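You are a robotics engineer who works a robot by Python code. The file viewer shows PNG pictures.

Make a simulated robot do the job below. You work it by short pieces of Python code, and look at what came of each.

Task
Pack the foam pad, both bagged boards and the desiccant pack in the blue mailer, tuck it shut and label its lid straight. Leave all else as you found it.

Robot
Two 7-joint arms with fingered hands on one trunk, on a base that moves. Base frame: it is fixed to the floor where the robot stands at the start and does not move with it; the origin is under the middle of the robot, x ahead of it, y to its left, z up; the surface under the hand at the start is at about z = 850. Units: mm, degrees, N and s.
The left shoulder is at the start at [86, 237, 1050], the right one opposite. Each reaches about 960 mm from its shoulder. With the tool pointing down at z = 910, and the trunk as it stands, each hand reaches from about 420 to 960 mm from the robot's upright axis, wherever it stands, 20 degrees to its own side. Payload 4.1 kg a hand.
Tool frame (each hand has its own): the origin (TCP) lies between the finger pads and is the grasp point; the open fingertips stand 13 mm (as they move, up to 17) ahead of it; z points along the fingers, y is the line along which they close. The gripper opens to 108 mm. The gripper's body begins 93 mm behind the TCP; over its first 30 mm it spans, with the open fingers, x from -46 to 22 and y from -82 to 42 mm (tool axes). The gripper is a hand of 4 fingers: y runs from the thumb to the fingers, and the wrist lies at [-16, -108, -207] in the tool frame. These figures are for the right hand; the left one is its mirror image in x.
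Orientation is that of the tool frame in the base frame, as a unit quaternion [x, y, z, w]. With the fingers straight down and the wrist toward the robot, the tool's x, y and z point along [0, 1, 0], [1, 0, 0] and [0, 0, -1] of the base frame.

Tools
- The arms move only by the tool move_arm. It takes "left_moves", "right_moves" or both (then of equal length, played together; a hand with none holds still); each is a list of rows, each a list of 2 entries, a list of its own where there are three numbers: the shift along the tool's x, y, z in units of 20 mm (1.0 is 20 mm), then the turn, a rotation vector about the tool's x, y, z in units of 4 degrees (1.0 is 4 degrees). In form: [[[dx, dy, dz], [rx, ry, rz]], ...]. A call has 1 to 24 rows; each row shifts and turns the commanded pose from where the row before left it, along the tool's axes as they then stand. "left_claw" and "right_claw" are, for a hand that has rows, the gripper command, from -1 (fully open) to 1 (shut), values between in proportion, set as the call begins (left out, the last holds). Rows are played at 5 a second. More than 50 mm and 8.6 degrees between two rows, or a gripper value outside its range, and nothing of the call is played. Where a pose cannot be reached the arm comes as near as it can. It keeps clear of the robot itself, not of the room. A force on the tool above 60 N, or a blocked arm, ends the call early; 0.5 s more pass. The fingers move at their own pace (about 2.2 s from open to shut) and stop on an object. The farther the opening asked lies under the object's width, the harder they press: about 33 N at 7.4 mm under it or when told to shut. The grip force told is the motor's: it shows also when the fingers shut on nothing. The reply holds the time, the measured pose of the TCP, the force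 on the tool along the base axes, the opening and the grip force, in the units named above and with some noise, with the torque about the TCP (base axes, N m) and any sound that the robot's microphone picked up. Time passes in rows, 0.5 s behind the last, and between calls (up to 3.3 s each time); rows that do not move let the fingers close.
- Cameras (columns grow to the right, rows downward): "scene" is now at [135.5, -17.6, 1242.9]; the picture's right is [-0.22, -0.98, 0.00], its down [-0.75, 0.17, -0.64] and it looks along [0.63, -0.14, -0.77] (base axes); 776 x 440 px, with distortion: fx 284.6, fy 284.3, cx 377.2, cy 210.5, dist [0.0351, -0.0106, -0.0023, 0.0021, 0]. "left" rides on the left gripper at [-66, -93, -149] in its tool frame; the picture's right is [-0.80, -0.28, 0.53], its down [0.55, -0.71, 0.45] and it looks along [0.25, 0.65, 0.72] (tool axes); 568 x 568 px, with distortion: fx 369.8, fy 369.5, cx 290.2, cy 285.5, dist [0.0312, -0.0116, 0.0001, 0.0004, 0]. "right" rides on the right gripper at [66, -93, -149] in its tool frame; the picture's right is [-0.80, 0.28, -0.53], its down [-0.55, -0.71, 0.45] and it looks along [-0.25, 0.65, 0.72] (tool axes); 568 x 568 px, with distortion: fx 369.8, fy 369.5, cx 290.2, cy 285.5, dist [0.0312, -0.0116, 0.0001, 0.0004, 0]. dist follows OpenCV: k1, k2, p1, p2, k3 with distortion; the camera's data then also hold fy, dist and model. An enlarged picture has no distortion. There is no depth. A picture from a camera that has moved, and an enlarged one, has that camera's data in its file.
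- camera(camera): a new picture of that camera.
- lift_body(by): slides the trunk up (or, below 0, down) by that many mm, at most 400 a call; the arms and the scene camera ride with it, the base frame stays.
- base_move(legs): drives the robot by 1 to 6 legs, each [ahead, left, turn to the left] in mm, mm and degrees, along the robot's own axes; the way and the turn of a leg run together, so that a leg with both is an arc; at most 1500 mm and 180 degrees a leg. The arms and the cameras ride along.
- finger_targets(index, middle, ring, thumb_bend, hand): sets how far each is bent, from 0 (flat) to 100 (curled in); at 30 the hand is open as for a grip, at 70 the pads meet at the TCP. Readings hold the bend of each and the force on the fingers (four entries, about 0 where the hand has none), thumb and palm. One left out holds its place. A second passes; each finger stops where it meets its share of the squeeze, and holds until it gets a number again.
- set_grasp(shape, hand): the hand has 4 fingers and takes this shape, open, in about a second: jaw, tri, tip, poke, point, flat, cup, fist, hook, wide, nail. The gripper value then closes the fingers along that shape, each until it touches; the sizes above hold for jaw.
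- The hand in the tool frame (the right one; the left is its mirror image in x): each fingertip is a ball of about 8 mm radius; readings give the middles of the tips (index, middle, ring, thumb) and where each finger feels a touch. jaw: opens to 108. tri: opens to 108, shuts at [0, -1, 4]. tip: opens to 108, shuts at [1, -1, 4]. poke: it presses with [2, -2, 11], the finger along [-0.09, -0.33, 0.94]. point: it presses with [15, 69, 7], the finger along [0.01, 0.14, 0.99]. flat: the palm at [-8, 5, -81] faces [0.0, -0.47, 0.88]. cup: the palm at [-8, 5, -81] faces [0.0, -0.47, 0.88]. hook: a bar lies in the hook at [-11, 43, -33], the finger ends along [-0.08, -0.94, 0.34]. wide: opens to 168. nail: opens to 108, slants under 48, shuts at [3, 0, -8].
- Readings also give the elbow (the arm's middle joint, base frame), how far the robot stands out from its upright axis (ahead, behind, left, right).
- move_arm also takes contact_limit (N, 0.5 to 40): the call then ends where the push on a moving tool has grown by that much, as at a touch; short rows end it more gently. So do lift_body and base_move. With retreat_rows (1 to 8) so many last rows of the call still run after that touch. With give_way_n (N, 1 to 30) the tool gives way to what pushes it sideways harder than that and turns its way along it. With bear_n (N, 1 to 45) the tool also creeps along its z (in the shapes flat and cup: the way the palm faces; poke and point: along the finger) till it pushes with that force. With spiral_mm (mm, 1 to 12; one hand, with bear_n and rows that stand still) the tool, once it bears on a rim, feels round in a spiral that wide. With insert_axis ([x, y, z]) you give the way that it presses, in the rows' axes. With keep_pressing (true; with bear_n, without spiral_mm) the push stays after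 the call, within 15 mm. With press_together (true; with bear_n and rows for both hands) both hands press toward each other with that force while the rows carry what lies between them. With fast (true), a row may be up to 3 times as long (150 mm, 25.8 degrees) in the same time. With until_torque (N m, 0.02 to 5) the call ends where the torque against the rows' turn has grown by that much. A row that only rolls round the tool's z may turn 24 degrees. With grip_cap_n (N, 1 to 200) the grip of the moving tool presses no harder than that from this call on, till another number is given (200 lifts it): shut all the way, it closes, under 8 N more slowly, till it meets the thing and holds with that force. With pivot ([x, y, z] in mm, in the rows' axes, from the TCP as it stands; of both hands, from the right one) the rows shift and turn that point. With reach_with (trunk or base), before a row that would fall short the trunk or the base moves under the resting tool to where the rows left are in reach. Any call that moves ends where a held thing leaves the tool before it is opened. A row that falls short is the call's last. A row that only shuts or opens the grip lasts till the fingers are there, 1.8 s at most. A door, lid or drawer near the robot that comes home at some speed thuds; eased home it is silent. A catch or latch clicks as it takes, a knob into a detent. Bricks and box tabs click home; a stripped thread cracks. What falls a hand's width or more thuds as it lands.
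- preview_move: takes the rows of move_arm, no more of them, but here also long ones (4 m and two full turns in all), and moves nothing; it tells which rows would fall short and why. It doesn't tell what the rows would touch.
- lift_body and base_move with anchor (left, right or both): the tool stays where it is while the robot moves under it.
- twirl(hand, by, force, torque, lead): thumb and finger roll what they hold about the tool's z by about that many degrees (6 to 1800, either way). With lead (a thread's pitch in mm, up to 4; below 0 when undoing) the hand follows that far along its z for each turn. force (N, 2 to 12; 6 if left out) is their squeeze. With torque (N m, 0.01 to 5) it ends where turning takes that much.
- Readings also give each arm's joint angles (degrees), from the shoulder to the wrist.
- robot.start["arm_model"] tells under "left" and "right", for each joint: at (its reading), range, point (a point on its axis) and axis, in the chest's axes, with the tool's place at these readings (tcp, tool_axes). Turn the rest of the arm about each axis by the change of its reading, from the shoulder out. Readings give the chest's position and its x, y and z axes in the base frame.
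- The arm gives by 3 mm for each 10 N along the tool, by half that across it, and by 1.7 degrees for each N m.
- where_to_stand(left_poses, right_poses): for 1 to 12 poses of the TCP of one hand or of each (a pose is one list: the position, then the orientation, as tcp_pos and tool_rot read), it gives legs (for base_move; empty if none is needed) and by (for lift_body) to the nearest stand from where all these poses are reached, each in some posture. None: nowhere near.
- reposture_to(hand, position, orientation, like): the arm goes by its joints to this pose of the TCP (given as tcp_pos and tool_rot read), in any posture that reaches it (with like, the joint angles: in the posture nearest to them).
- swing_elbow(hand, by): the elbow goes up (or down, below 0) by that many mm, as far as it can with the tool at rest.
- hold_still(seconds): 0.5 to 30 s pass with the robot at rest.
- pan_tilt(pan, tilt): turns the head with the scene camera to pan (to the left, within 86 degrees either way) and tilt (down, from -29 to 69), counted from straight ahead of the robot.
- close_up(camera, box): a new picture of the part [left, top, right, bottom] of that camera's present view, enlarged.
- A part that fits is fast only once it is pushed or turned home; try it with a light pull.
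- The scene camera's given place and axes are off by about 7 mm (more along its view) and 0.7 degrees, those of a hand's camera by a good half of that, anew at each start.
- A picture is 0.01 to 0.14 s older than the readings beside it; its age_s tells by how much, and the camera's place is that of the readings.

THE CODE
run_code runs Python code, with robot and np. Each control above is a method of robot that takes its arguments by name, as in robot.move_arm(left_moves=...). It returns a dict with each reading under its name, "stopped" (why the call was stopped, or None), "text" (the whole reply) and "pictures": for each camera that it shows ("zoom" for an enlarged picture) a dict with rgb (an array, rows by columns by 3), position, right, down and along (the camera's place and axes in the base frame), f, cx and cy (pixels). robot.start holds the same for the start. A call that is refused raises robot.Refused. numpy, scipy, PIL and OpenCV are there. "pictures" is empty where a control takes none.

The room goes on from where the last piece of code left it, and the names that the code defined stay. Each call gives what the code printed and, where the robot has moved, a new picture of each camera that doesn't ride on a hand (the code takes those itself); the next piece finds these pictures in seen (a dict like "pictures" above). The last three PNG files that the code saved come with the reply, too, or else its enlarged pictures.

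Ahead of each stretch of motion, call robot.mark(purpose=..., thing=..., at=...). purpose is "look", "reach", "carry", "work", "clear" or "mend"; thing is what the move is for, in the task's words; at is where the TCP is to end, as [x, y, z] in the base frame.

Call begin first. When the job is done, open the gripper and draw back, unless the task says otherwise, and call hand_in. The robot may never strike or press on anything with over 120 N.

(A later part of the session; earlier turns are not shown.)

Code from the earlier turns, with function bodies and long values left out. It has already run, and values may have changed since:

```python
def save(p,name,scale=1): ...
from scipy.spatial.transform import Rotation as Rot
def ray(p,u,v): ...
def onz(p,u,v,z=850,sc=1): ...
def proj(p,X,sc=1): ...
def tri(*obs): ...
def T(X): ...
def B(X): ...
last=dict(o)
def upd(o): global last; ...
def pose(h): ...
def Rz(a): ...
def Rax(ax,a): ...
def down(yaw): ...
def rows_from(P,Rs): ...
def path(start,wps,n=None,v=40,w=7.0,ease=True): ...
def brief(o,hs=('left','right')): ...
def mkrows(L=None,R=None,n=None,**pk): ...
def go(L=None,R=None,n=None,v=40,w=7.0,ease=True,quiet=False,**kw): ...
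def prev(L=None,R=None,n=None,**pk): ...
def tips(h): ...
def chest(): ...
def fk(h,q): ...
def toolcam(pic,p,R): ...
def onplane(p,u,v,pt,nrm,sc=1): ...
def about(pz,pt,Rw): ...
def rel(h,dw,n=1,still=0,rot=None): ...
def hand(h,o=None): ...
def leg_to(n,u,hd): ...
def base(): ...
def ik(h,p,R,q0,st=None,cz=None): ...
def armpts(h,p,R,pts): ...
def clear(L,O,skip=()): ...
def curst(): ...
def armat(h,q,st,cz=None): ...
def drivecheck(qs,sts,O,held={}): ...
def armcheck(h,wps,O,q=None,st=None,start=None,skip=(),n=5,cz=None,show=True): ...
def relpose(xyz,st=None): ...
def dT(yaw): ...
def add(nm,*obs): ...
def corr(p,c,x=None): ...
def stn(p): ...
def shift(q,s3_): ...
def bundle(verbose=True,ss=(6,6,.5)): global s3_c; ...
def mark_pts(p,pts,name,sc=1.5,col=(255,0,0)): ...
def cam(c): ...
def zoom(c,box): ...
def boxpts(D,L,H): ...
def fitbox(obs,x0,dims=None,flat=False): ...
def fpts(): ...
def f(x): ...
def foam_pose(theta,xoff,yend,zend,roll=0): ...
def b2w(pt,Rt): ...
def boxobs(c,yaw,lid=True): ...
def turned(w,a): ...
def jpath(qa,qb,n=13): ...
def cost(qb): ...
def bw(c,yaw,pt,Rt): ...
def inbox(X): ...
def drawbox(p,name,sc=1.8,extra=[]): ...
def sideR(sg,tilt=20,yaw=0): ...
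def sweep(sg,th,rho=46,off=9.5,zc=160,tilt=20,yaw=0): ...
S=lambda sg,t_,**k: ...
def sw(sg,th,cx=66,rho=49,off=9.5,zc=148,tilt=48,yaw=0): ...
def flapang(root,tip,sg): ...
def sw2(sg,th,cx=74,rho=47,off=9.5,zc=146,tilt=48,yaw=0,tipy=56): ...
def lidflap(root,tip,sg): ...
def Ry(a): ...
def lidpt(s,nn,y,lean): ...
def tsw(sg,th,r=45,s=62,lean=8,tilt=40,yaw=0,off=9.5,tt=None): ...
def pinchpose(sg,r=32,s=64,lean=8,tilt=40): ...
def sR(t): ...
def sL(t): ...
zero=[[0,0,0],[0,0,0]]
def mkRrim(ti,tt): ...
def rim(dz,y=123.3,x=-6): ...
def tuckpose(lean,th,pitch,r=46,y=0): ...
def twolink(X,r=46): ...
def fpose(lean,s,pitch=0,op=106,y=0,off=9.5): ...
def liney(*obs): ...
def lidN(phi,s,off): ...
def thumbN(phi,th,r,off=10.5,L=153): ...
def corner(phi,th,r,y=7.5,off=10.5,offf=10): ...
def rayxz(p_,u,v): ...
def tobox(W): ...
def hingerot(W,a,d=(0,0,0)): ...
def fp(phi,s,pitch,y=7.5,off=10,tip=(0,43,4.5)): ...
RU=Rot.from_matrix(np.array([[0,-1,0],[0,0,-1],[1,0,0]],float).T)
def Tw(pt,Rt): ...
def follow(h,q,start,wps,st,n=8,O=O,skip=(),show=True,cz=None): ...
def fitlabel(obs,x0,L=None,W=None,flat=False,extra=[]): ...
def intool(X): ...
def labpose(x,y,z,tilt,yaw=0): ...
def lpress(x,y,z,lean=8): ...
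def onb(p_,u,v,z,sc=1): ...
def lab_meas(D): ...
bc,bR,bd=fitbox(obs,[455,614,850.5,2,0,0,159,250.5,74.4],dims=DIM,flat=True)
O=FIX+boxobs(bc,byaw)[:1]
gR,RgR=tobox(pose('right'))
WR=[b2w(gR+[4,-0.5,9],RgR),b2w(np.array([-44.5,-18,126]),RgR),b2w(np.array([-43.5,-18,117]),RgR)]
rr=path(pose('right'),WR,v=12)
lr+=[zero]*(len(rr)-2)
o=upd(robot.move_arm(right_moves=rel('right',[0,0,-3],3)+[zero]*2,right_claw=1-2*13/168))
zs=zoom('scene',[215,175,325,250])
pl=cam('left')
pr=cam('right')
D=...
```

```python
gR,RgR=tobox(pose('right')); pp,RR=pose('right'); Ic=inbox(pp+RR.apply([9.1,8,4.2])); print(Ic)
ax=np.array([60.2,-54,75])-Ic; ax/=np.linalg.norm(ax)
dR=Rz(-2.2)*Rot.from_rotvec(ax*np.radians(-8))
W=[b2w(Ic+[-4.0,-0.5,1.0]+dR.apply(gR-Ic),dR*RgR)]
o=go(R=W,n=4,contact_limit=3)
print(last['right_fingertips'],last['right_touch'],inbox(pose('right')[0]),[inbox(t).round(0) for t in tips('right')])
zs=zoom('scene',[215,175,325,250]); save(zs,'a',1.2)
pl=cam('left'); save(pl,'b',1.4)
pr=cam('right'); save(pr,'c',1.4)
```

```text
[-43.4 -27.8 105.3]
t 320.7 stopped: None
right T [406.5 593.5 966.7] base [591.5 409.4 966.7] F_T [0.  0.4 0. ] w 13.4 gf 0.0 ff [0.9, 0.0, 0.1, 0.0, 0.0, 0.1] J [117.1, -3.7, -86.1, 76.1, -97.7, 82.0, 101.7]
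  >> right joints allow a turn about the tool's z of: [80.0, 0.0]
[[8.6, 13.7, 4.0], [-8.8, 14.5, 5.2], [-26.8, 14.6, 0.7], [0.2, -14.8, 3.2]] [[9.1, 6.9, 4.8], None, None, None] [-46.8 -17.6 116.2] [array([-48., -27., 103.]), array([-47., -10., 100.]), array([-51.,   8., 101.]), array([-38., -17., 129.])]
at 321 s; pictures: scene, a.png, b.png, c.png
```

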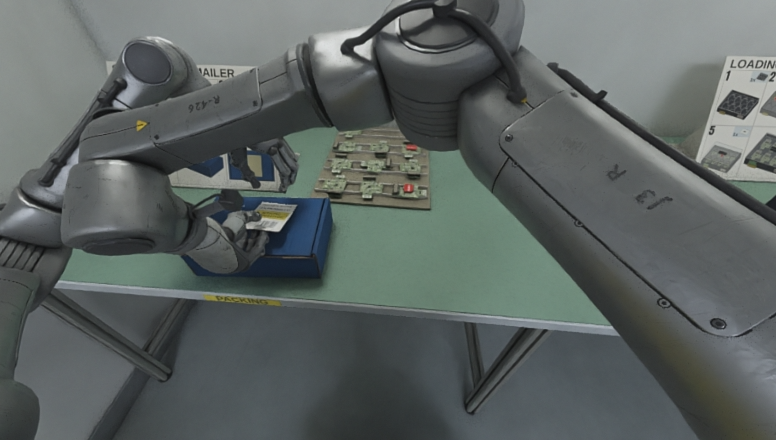

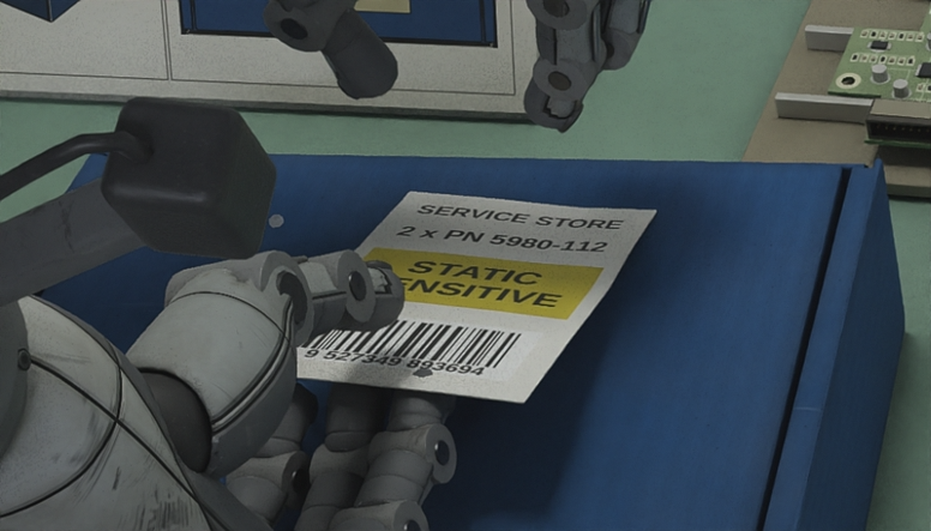

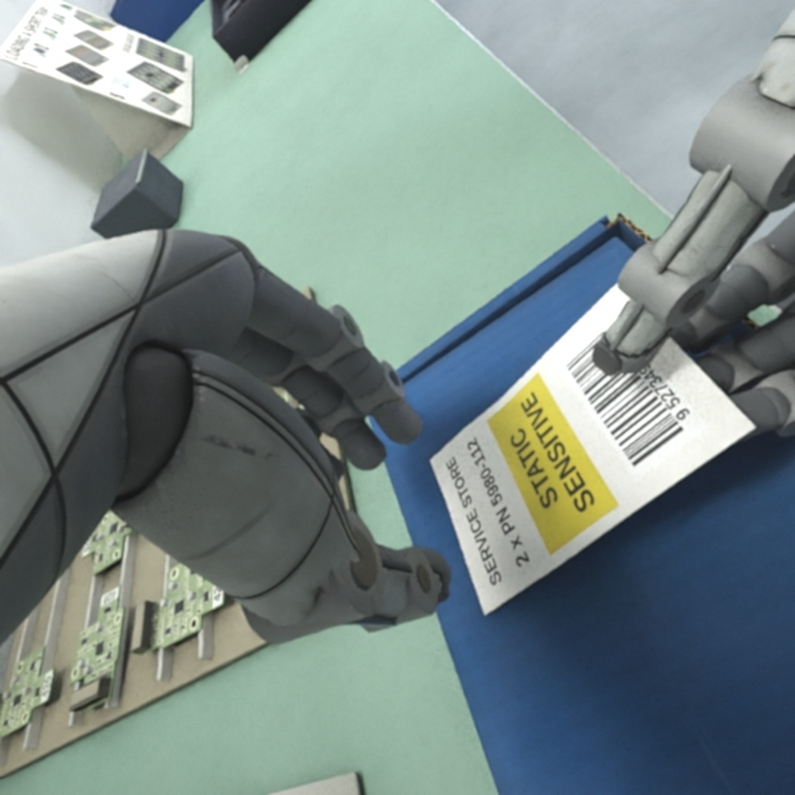

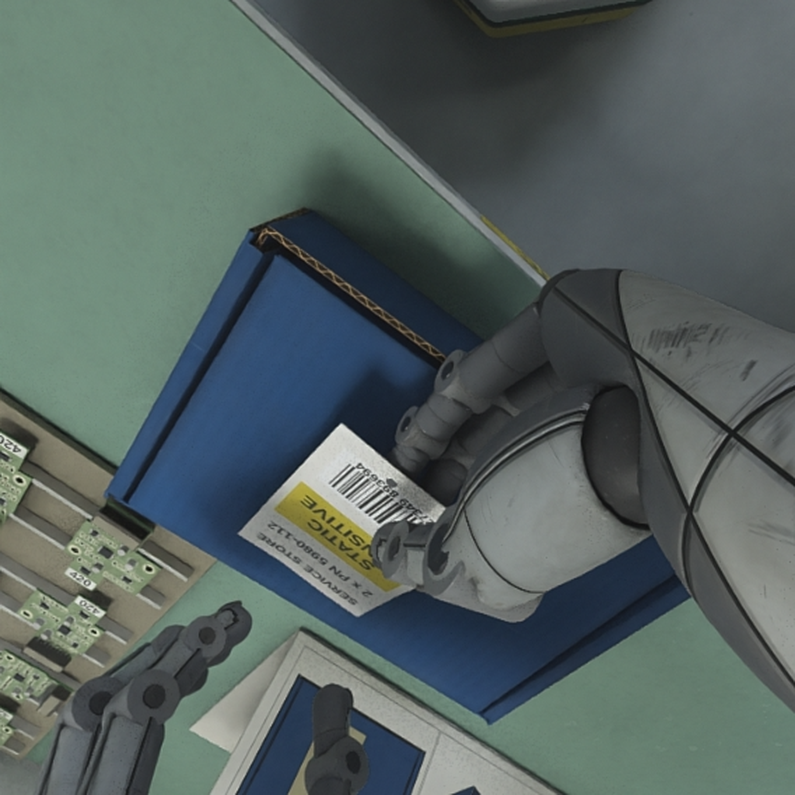

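```python
D={'FR':[(zs,657,210,1.2),(pr,238,535,1.4),(pl,430,460,1.4)],'FL':[(zs,410,191,1.2),(pr,358,616,1.4),(pl,485,615,1.4)],
   'yFR':[(zs,603,268,1.2),(pr,273,510,1.4),(pl,489,419,1.4)],'yNR':[(zs,568,320,1.2),(pr,300,482,1.4),(pl,539,373,1.4)],
   'yFL':[(pr,390,594,1.4),(pl,551,555,1.4)],
   'NR':[(zs,524,403,1.2),(pr,342,423,1.4),(pl,617,284,1.4)]}
m=lab_meas(D)
print('FR on lid',onb(pl,430,460,75,1.4),onb(zs,657,210,75,1.2))
print('NL by left ray',[onb(pl,756,427,z_,1.4) for z_ in (104,110,116)])
```

```text
FR [ 53.8 -58.2  75.8] [2.3, 3.5, 1.6]  R+L [ 51.8 -56.1  78.9]  S+L [ 54.4 -60.4  75.2]
FL [55.7 17.3 79.3] [2.0, 3.4, 1.6]  R+L [54.3 18.2 81. ]  S+L [57.  15.7 78.6]
yFR [ 17.8 -52.9  85.4] [2.2, 3.0, 1.1]  R+L [ 16.4 -51.1  88. ]  S+L [ 18.2 -54.9  84.8]
yNR [-11.5 -52.4  93.7] [2.2, 3.1, 1.2]  R+L [-12.4 -50.5  96.2]  S+L [-11.2 -54.5  93.1]
yFL [18.6 15.3 92.4] [2.8, 2.8]
NR [-54.8 -55.9 107.3] [2.1, 3.8, 2.2]  R+L [-55.2 -54.3 109.4]  S+L [-54.4 -58.3 107.1]
FR on lid [ 54.6 -60.7  75. ] [ 54.4 -60.3  75. ]
NL by left ray [array([-53.8,  13.9, 104. ]), array([-52.4,  16.1, 110. ]), array([-51.1,  18.4, 116. ])]
at 321 s; pictures: none, as the robot has not moved
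```

```python
gR,RgR=tobox(pose('right')); pp,RR=pose('right'); Ic=inbox(pp+RR.apply([9.1,6.9,4.8]))
dR=Rz(1.1)
R1=b2w(Ic+[0.5,0,0]+dR.apply(gR-Ic),dR*RgR); R2=b2w(Ic+[4.5,0,-1]+dR.apply(gR-Ic),dR*RgR)
L1=lpress(33,-20.5,104,0); L2=lpress(33,-20.5,99,0)
lr=path(pose('left'),[L1,L2],n=5); rr=path(pose('right'),[R1],n=2,ease=False)+[zero]*3
robot.mark(purpose='work',thing='label (pressed onto the lid)',at=list(lpress(33,-20.5,85,0)[0]))
o=upd(robot.move_arm(left_moves=lr,right_moves=rr)); 
print(inbox(pose('left')[0]),inbox(pose('right')[0]))
zs=zoom('scene',[215,175,325,250]); save(zs,'a',1.2)
pl=cam('left'); save(pl,'b',1.4)
```

```text
[ 32.6 -19.1  99.5] [-46.9 -18.4 114.6]
at 322 s; pictures: scene, a.png, b.png
```

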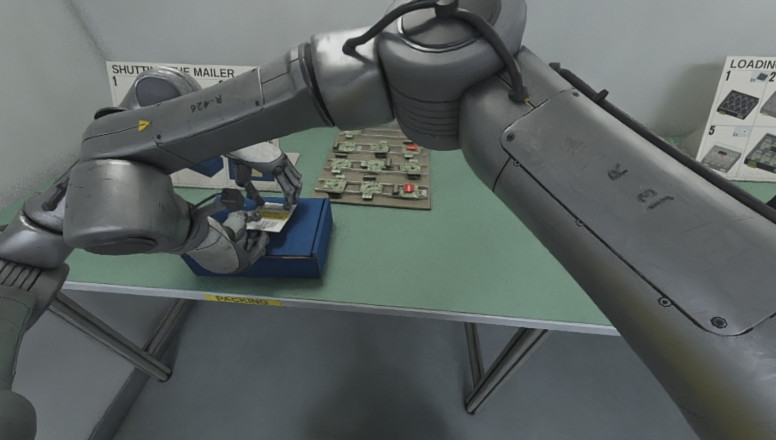

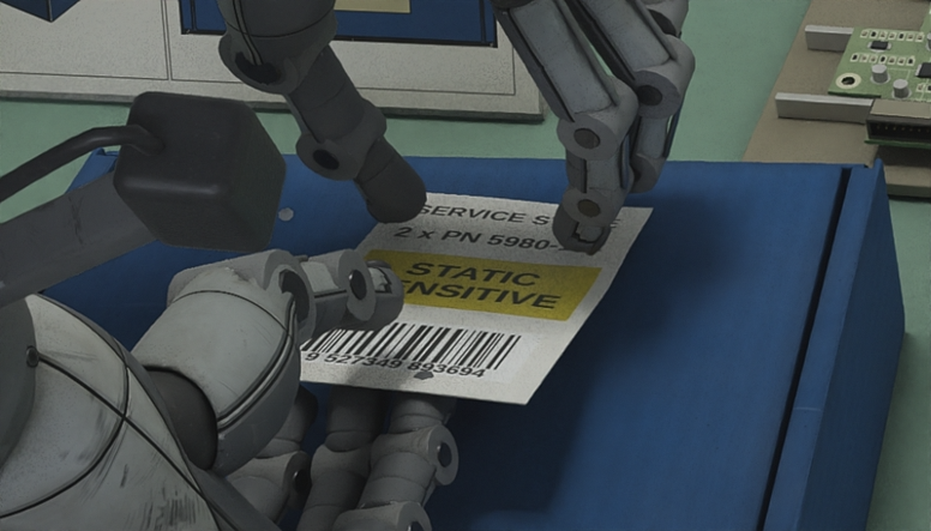

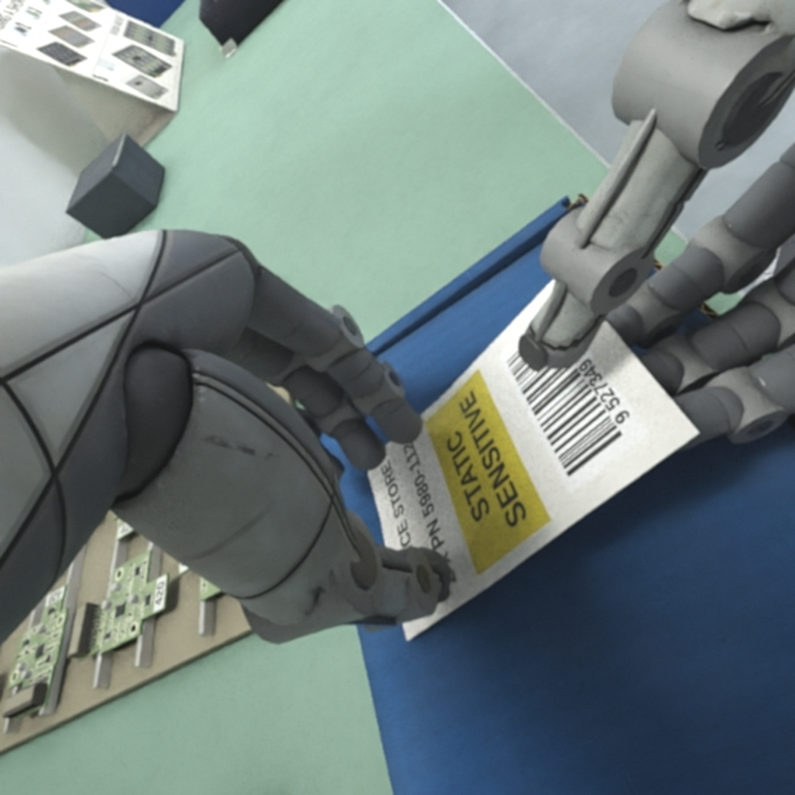

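```python
lr=rel('left',B(bc+bR.apply([0,-2.5,-3]))-B(bc),1)+rel('left',[0,0,-9.5],4)+rel('left',[0,0,-4.5],2)+[zero]*2
rr=[zero]+rel('right',B(bc+bR.apply([4,0,0]))-B(bc),4)+[zero]*4
o=upd(robot.move_arm(left_moves=lr,right_moves=rr)); brief(o)
pp,RR=pose('left'); print([inbox(t).round(1) for t in tips('left')],[inbox(pp+RR.apply(t)).round(1) for t in last['left_touch'] if t])
zs=zoom('scene',[215,175,325,250]); save(zs,'a',1.2)
pl=cam('left'); save(pl,'b',1.4)
pr=cam('right'); save(pr,'c',1.4)
```

```text
t 324.3 stopped: None
left T [487. 593. 938.] base [666.5 380.2 938. ] F_T [-1.1  0.1  9.7] w 41.2 gf 0.1 ff [0.3, 4.3, 0.1, 0.1, 4.9, 0.0] J [40.5, 55.6, -15.1, 113.5, 99.5, -92.4, -32.1]
right T [411.1 593.6 965.5] base [595.8 407.9 965.5] F_T [ 0.6 -0.5 -1.1] w 14.2 gf 0.0 ff [0.5, 0.1, 0.1, 0.0, 0.1, 0.0] J [116.7, -3.4, -86.3, 75.7, -98.0, 81.4, 100.3]
  >> left joints allow a turn about the tool's z of: [160.0, -40.0]
  >> right joints allow a turn about the tool's z of: [80.0, 0.0]
[array([ 24.7, -48.3,  83. ]), array([ 43.5, -50.6,  82.9]), array([ 60.9, -49.4,  87.6]), array([35.3,  5.6, 84.9])] [array([ 29.8, -51.6,  74.9]), array([ 47.7, -49.5,  75.7]), array([31.6, 10.2, 74.3])]
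at 324 s; pictures: scene, a.png, b.png, c.png
```

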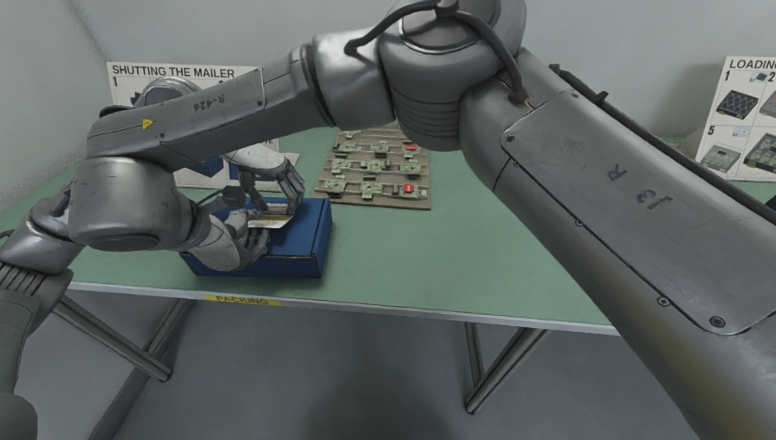

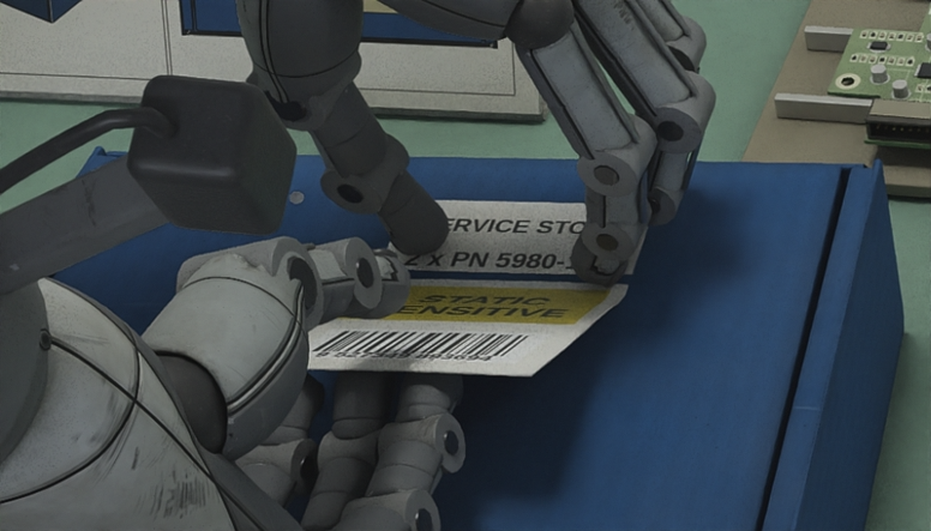

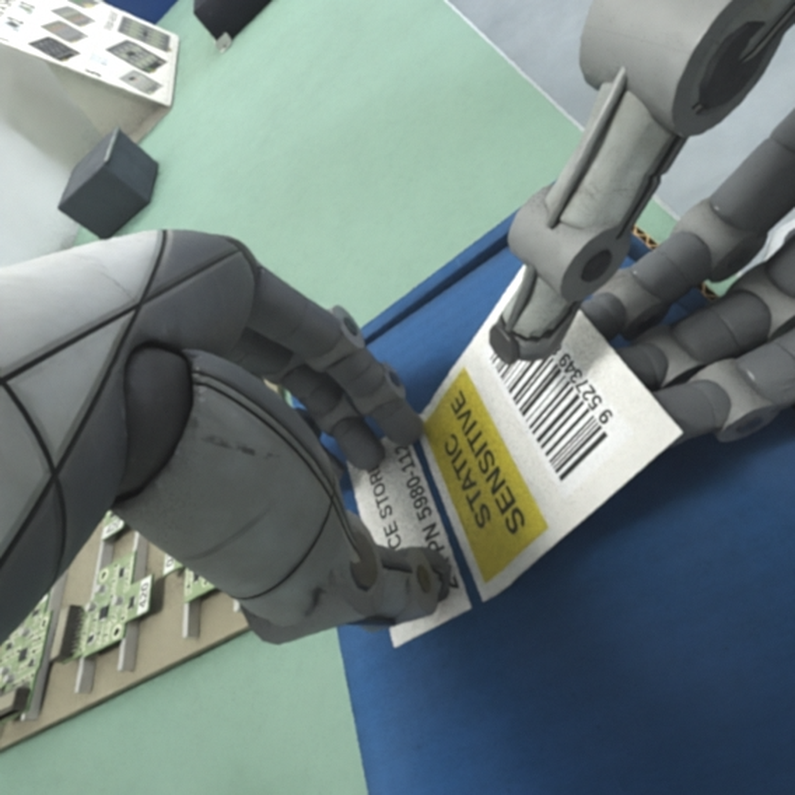

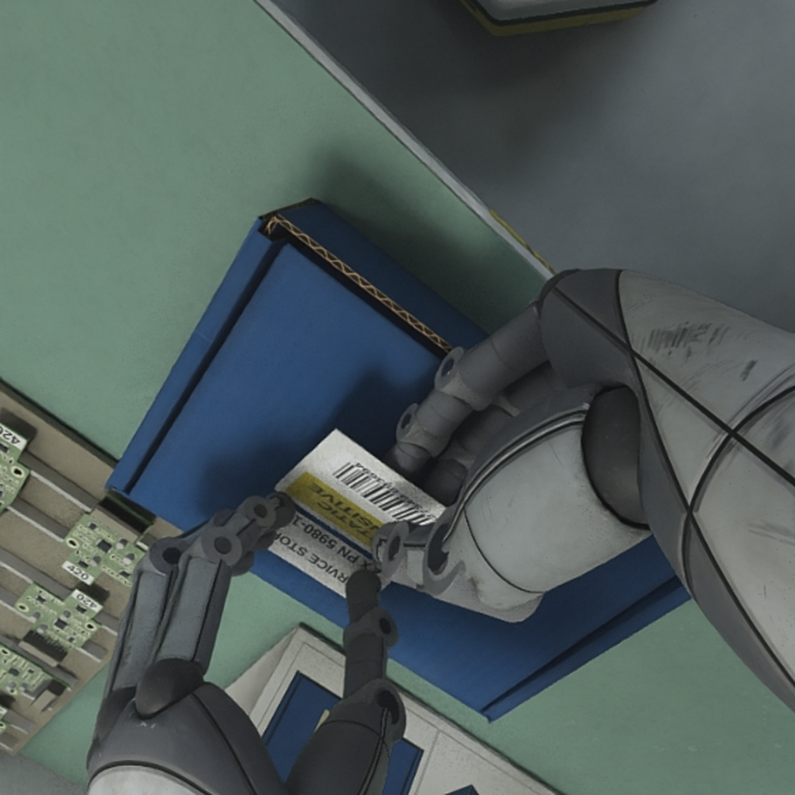

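```python
zl=zoom('left',[230,290,390,480]); save(zl,'a',1.4)
print('L: FL',onb(pl,394,647,74.5,1.4),'leftedge',onb(pl,472,608,74.3,1.4),'FR',onb(pl,347,462,74.5,1.4),'far mid',onb(pl,365,535,74.5,1.4))
print('S: far',onb(zs,440,199,74.5,1.2),onb(zs,580,203,74.5,1.2),'right',onb(zs,632,272,74.3,1.2),onb(zs,646,232,74.3,1.2))
print('back edge',onb(pl,338,630,74.4,1.4),onb(pl,369,790,74.4,1.4),onb(zs,300,156,74.4,1.2),onb(zs,800,165,74.4,1.2))
zs3=zoom('scene',[250,192,305,226]); save(zs3,'b',1.2)
```

```text
L: FL [56.8 16.4 74.5] leftedge [26.9 17.1 74.3] FR [ 56.5 -59.3  74.5] far mid [ 56.9 -24.7  74.5]
S: far [58.2  8.  74.5] [ 57.5 -35.7  74.5] right [ 27.6 -59.   74.3] [ 45.2 -59.   74.3]
back edge [77.   2.1 74.4] [76.8 48.5 74.4] [77.3 58.7 74.4] [  77.3 -100.    74.4]
at 324 s; pictures: a.png, b.png
```

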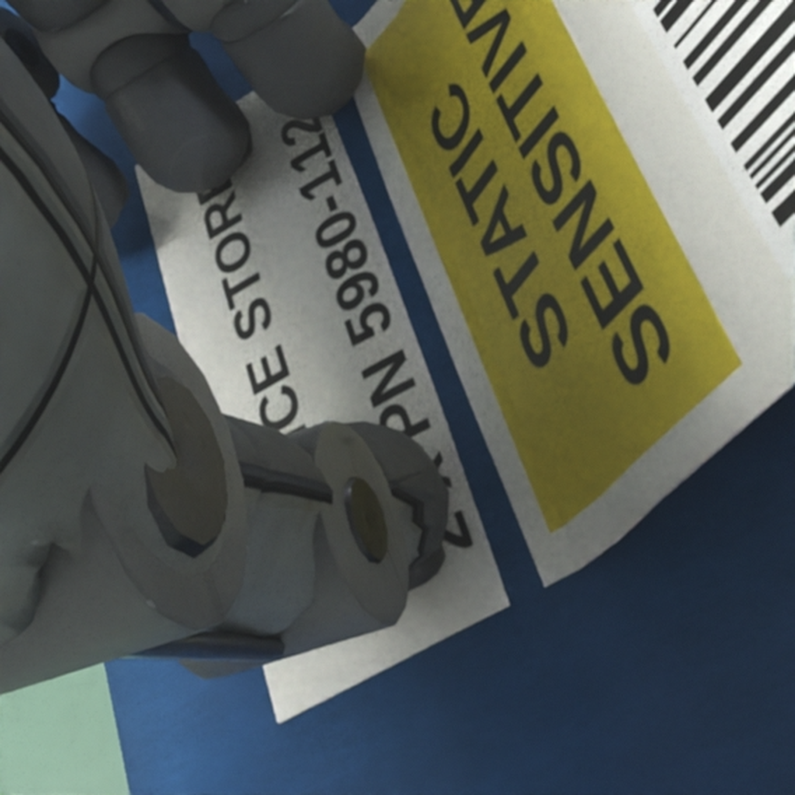

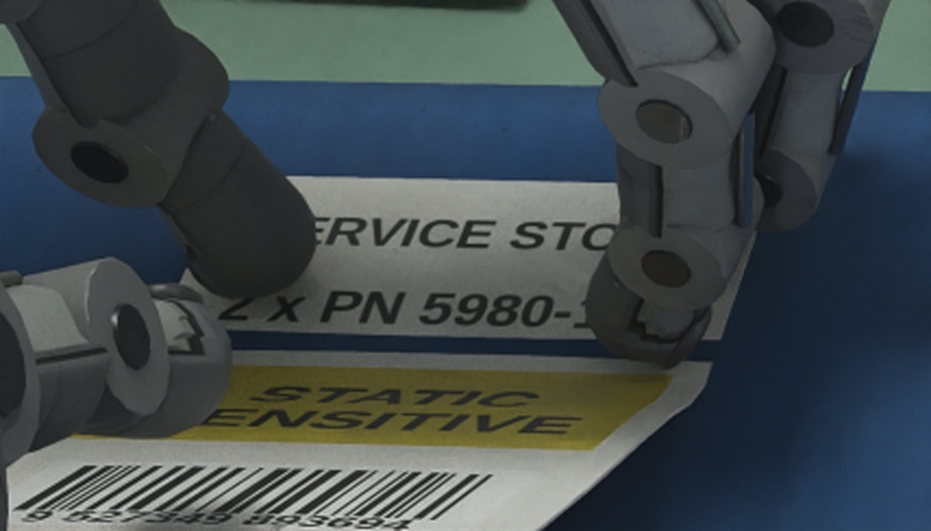

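```python
d=B(bc+bR.apply([-14,0,0.0]))-B(bc)
robot.mark(purpose='clear',thing='label (near end let go)',at=list(pose('right')[0]+d))
o=upd(robot.move_arm(right_moves=rel('right',d,5),contact_limit=9)); brief(o)
print(inbox(pose('right')[0]),last['right_touch'])
zs=zoom('scene',[215,175,325,250]); save(zs,'a',1.2)
pl=cam('left'); save(pl,'b',1.4)
pr=cam('right'); save(pr,'c',1.4)
```

```text
t 326.3 stopped: None
left T [487.2 592.6 938.4] base [666.5 379.8 938.4] F_T [-2.3 -0.4 10. ] w 39.7 gf 0.0 ff [0.0, 8.0, 0.0, 0.0, 1.8, 0.0] J [40.3, 55.6, -14.8, 113.6, 99.5, -92.1, -32.4]
right T [397.1 593.8 966.4] base [582.8 413.1 966.4] F_T [-0.8 -0.2  0. ] w 14.0 gf 0.1 ff [0.1, 0.0, 0.0, 0.0, 0.0, 0.0] J [117.3, -3.6, -85.9, 77.4, -97.8, 82.0, 102.2]
  >> right joints allow a turn about the tool's z of: [80.0, 0.0]
[-56.2 -16.8 115.9] [[8.5, 8.0, 5.7], None, None, None]
at 326 s; pictures: scene, a.png, b.png, c.png
```

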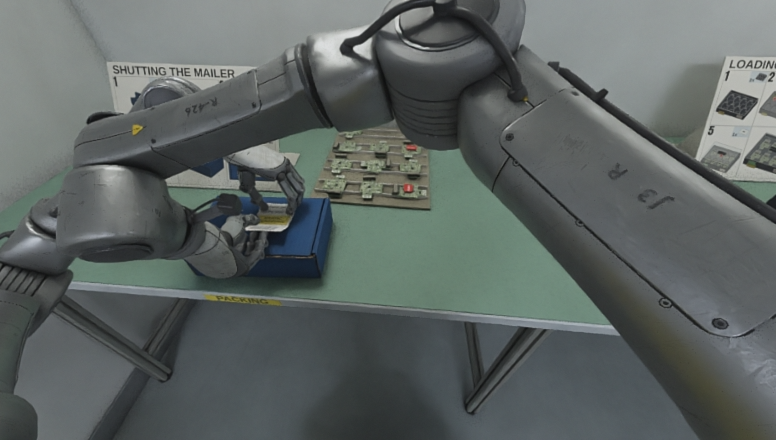

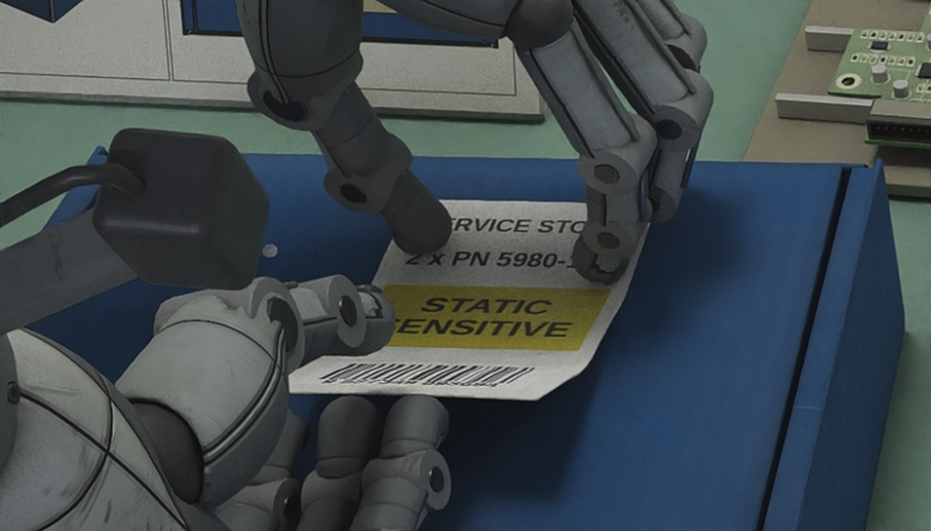

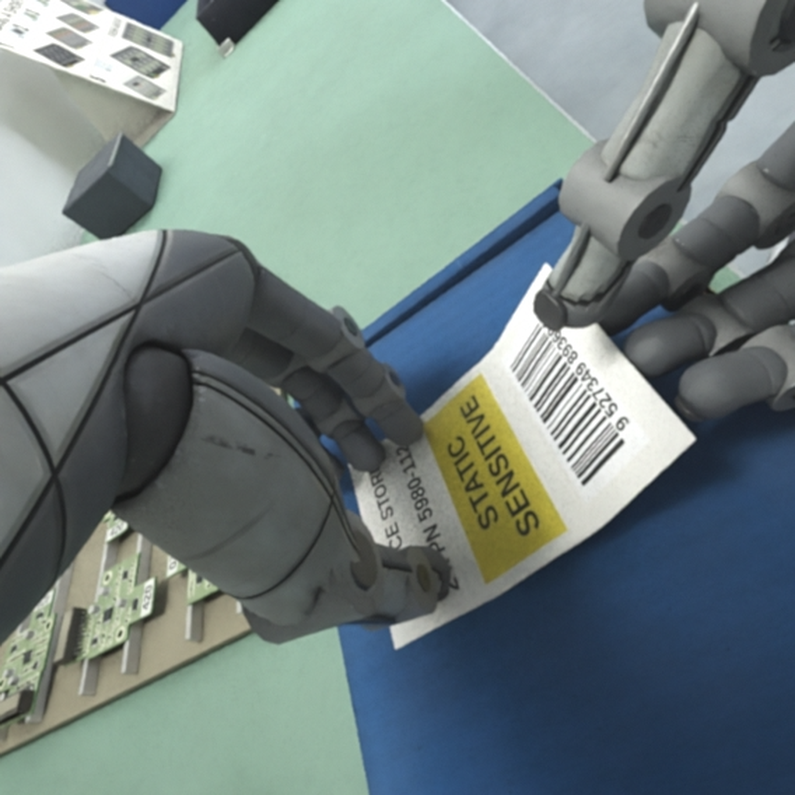

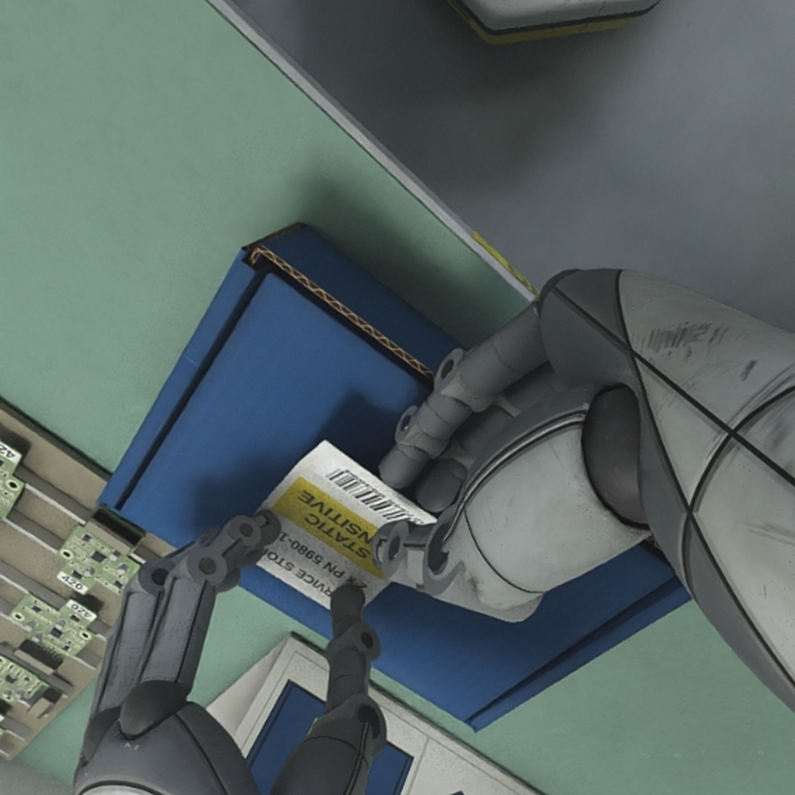

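```python
d=B(bc+bR.apply([-24,0,3.0]))-B(bc)
o=upd(robot.move_arm(right_moves=rel('right',d,5),contact_limit=9)); brief(o)
print(inbox(pose('right')[0]),last['right_touch'])
zs=zoom('scene',[215,175,325,250]); save(zs,'a',1.2)
pl=cam('left'); save(pl,'b',1.4)
```

```text
t 327.7 stopped: None
left T [487.5 593.  938.5] base [667.  380.1 938.5] F_T [-0.1  0.7 10.9] w 38.3 gf 0.1 ff [0.0, 6.9, 0.2, 0.0, 3.3, 0.0] J [40.4, 55.6, -15.0, 113.6, 99.3, -92.2, -32.1]
right T [372.3 590.9 969. ] base [558.6 419.2 969. ] F_T [-0.2 -0.4  0.7] w 14.0 gf 0.1 ff [0.1, 0.1, 0.0, 0.1, 0.0, 0.0] J [118.7, -4.2, -84.8, 80.3, -97.2, 83.3, 105.6]
  >> right joints allow a turn about the tool's z of: [80.0, 0.0]
[-81.1 -18.4 118.5] [[8.5, 8.0, 5.7], None, None, None]
at 328 s; pictures: scene, a.png, b.png
```

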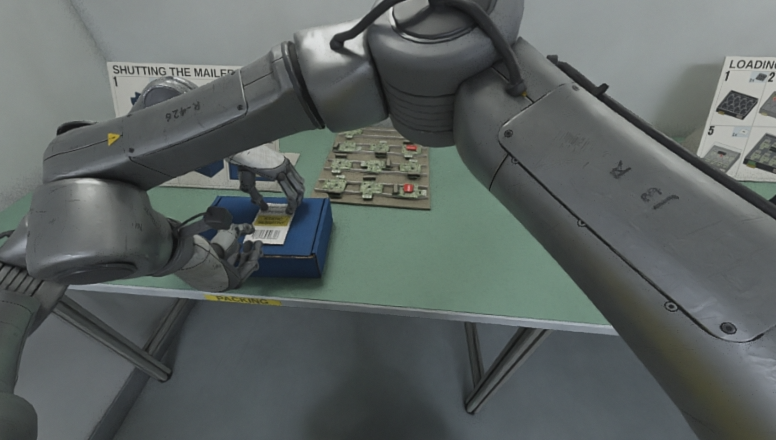

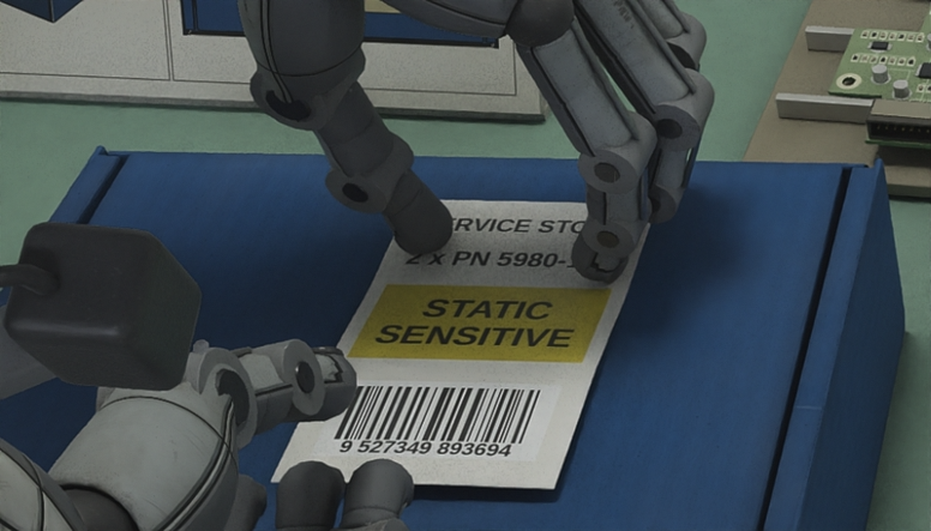

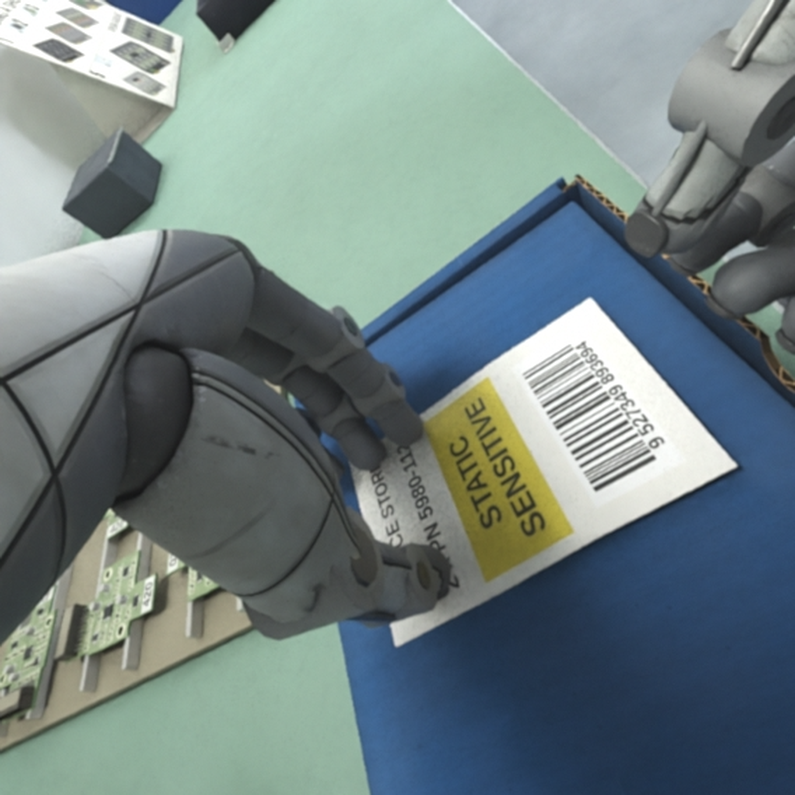

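```python
print('L: FL',onb(pl,395,646,74.5,1.4),'NL',onb(pl,739,467,75,1.4),'NR',onb(pl,590,297,75,1.4),'FR',onb(pl,347,462,74.5,1.4))
print('S: NL',onb(zs,271,482,75,1.2),'NR',onb(zs,554,489,75,1.2),'R',onb(zs,632,272,74.5,1.2),'L',onb(zs,381,266,74.5,1.2))
gR,RgR=tobox(pose('right'))
WR=[b2w(gR+[-15,-30,25],RgR),Tw([400,420,1030],Ry(20)*RU),Tw([440,170,1060],Ry(20)*RU)]
follow('right',np.array(last['right_joint angles']),pose('right'),WR,None,O=O)
rr=path(pose('right'),WR,v=40); print(len(rr),robot.preview_move(right_moves=rr)['text'])
print(inbox(pose('left')[0]))
```

```text
L: FL [57.3 16.2 74.5] NL [-57.7  17.2  75. ] NR [-57.7 -60.3  75. ] FR [ 57.7 -59.7  74.5]
S: NL [-56.6  17.6  75. ] NR [-56.9 -58.6  75. ] R [ 27.2 -58.8  74.5] L [27.7 16.5 74.5]
   [359. 560. 994.] [120.   1. -83.  88. -96.  85. 108.] 0.0 elbow [ 319.  292. 1289.] (28, 'fing', 'mailer')
   [ 400.  420. 1030.] [117.  24. -84. 110. -99.  83. 113.] 0.0 elbow [ 351.  148. 1327.] (28, 'fing', 'mailer')
   [ 440.  170. 1060.] [ 110.   68.  -88.  131. -100.   75.   89.] 0.0 elbow [ 259. -132. 1325.] (28, 'fing', 'mailer')
13 every row is in reach
right fingertips at the last pose, as now bent (base frame): [[469.0, -6.0, 1044.0], [476.0, 11.0, 1043.0], [479.0, 29.0, 1044.0], [480.0, -1.0, 1071.0]]
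[ 34.  -22.4  88. ]
at 328 s; pictures: scene
```

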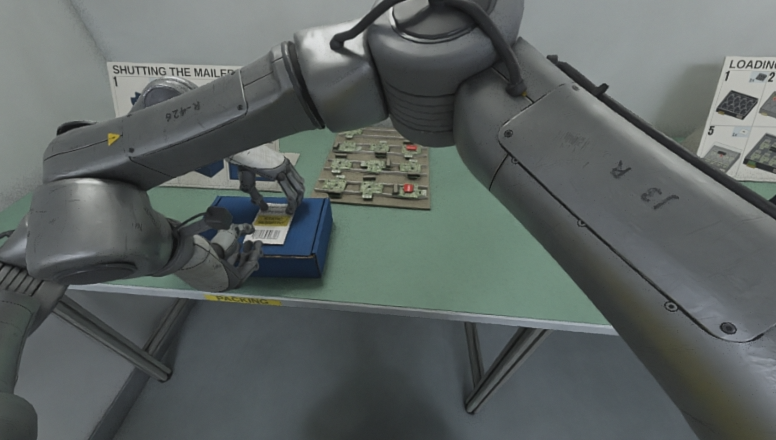

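```python
def bvec(v): return B(bc+bR.apply(v))-B(bc)
def dab(dx,dy=0,up=12.5,dn=12.9,still=2):
    return rel('left',bvec([0,0,up*0.7]),1)+rel('left',bvec([dx*0.3,dy*0.3,up*0.3]),1)+rel('left',bvec([dx*0.5,dy*0.5,0]),1)+rel('left',bvec([dx*0.2,dy*0.2,-dn*0.25]),1)+rel('left',bvec([0,0,-dn*0.75]),2)+[zero]*still
def lrep():
    pp,RR=pose('left'); print('TCP',inbox(pp),'F',T(last['left_ft_force']),last['left_finger forces'],[inbox(pp+RR.apply(t)).round(0).tolist() for t,f in zip(last['left_touch'],[last['left_finger forces'][i] for i in (0,1,2,4)]) if t and f>0.2],last['stopped'])
robot.mark(purpose='work',thing='label (pressed down strip by strip)',at=list(lpress(-48,-22,86,0)[0]))
l1=[zero]*5+dab(-26,0.5,dn=14.5)
o=upd(robot.move_arm(left_moves=l1,right_moves=rr)); lrep()
for k in range(2):
    o=upd(robot.move_arm(left_moves=dab(-28))); lrep()
zs=zoom('scene',[215,175,325,260]); save(zs,'a',1.2)
pl=cam('left'); save(pl,'b',1.4)
```

```text
TCP [  6.1 -21.9  87.1] F [-0.4  0.8 11.8] [0.0, 4.5, 0.1, 0.1, 7.5, 0.0] [[21.0, -47.0, 75.0], [5.0, 11.0, 74.0]] None
TCP [-22.6 -23.9  85.1] F [0.2 0.4 9.6] [1.2, 4.8, 0.0, 0.0, 4.6, 0.1] [[-29.0, -50.0, 72.0], [-8.0, -49.0, 73.0], [-26.0, 6.0, 72.0]] None
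TCP [-23.  -24.3  90.7] F [ 0.2 -0.  -0.1] [0.0, 0.0, 0.0, 0.0, 0.1, 0.0] [] stopped in row 3 (left hand): the held thing left the tool; the commanded pose is now the measured one
at 334 s; pictures: scene, a.png, b.png
```

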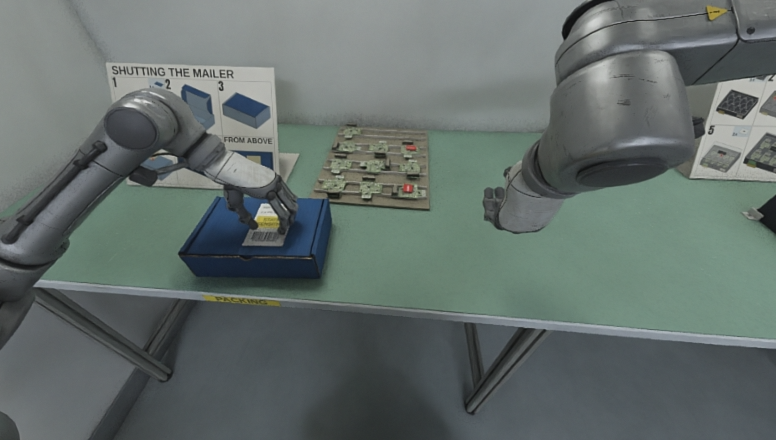

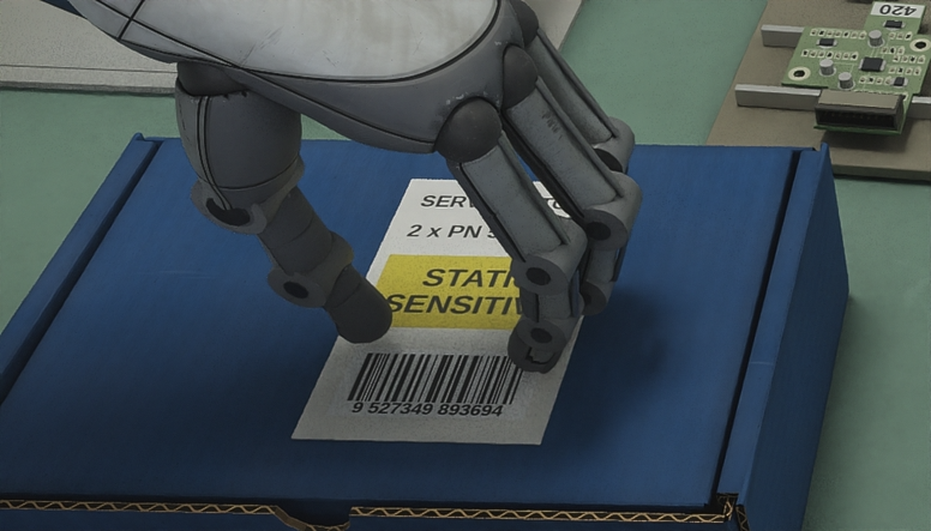

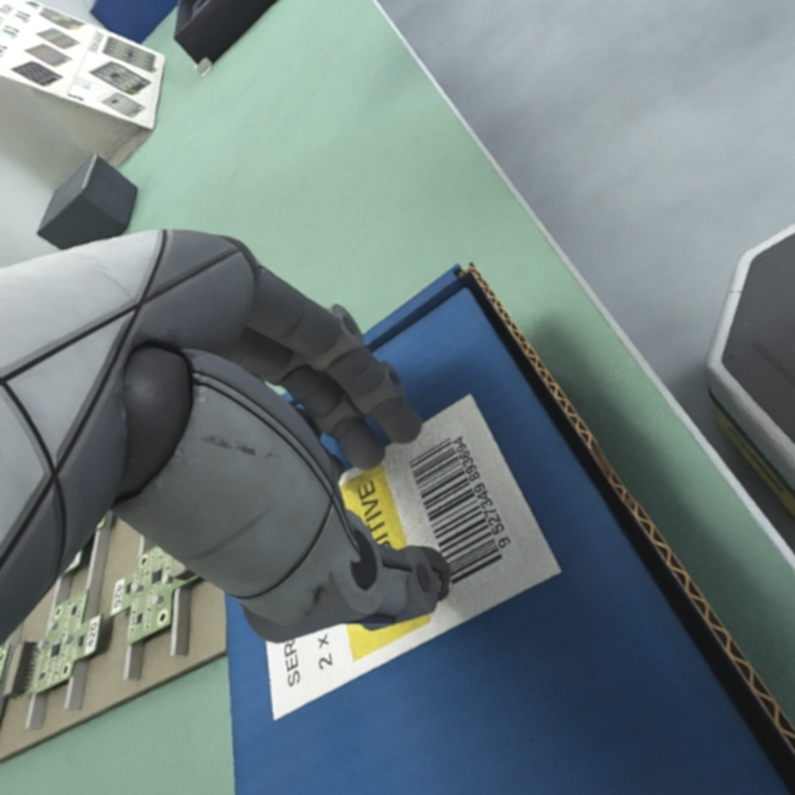

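```python
def dabto(x,y,claw=None,depth=6.5,still=2):
    g=inbox(pose('left')[0]); zc=87.6+0.035*(x-20) if x<20 else 87.8
    hi=zc+6.5
    W=[lpress(g[0]*0.6+x*0.4,g[1]*0.6+y*0.4,max(hi,g[2]),0),lpress(x,y,hi-1,0)]
    rows=path(pose('left'),W,n=3,ease=False)+rel('left',[0,0,-(hi-1-zc+depth)],3)+[zero]*still
    kw={} if claw is None else {'left_claw':claw}
    upd(robot.move_arm(left_moves=rows,**kw)); lrep()
def unload(claw=None):
    kw={} if claw is None else {'left_claw':claw}
    upd(robot.move_arm(left_moves=rel('left',[0,0,12.5],2),**kw)); lrep()
dabto(-47,-22)
unload(1-2*4/168)
zs=zoom('scene',[215,175,325,260]); save(zs,'a',1.2)
pl=cam('left'); save(pl,'b',1.4)
```

```text
TCP [-48.8 -21.7  84.4] F [-0.7 -0.3 14. ] [0.0, 5.9, 0.0, 0.0, 8.6, 0.1] [[-34.0, -48.0, 72.0], [-51.0, 11.0, 72.0]] None
TCP [-50.  -18.8  92.2] F [0.1 0.4 0.7] [0.1, 0.0, 0.1, 0.0, 0.0, 0.0] [] None
at 337 s; pictures: scene, a.png, b.png
```

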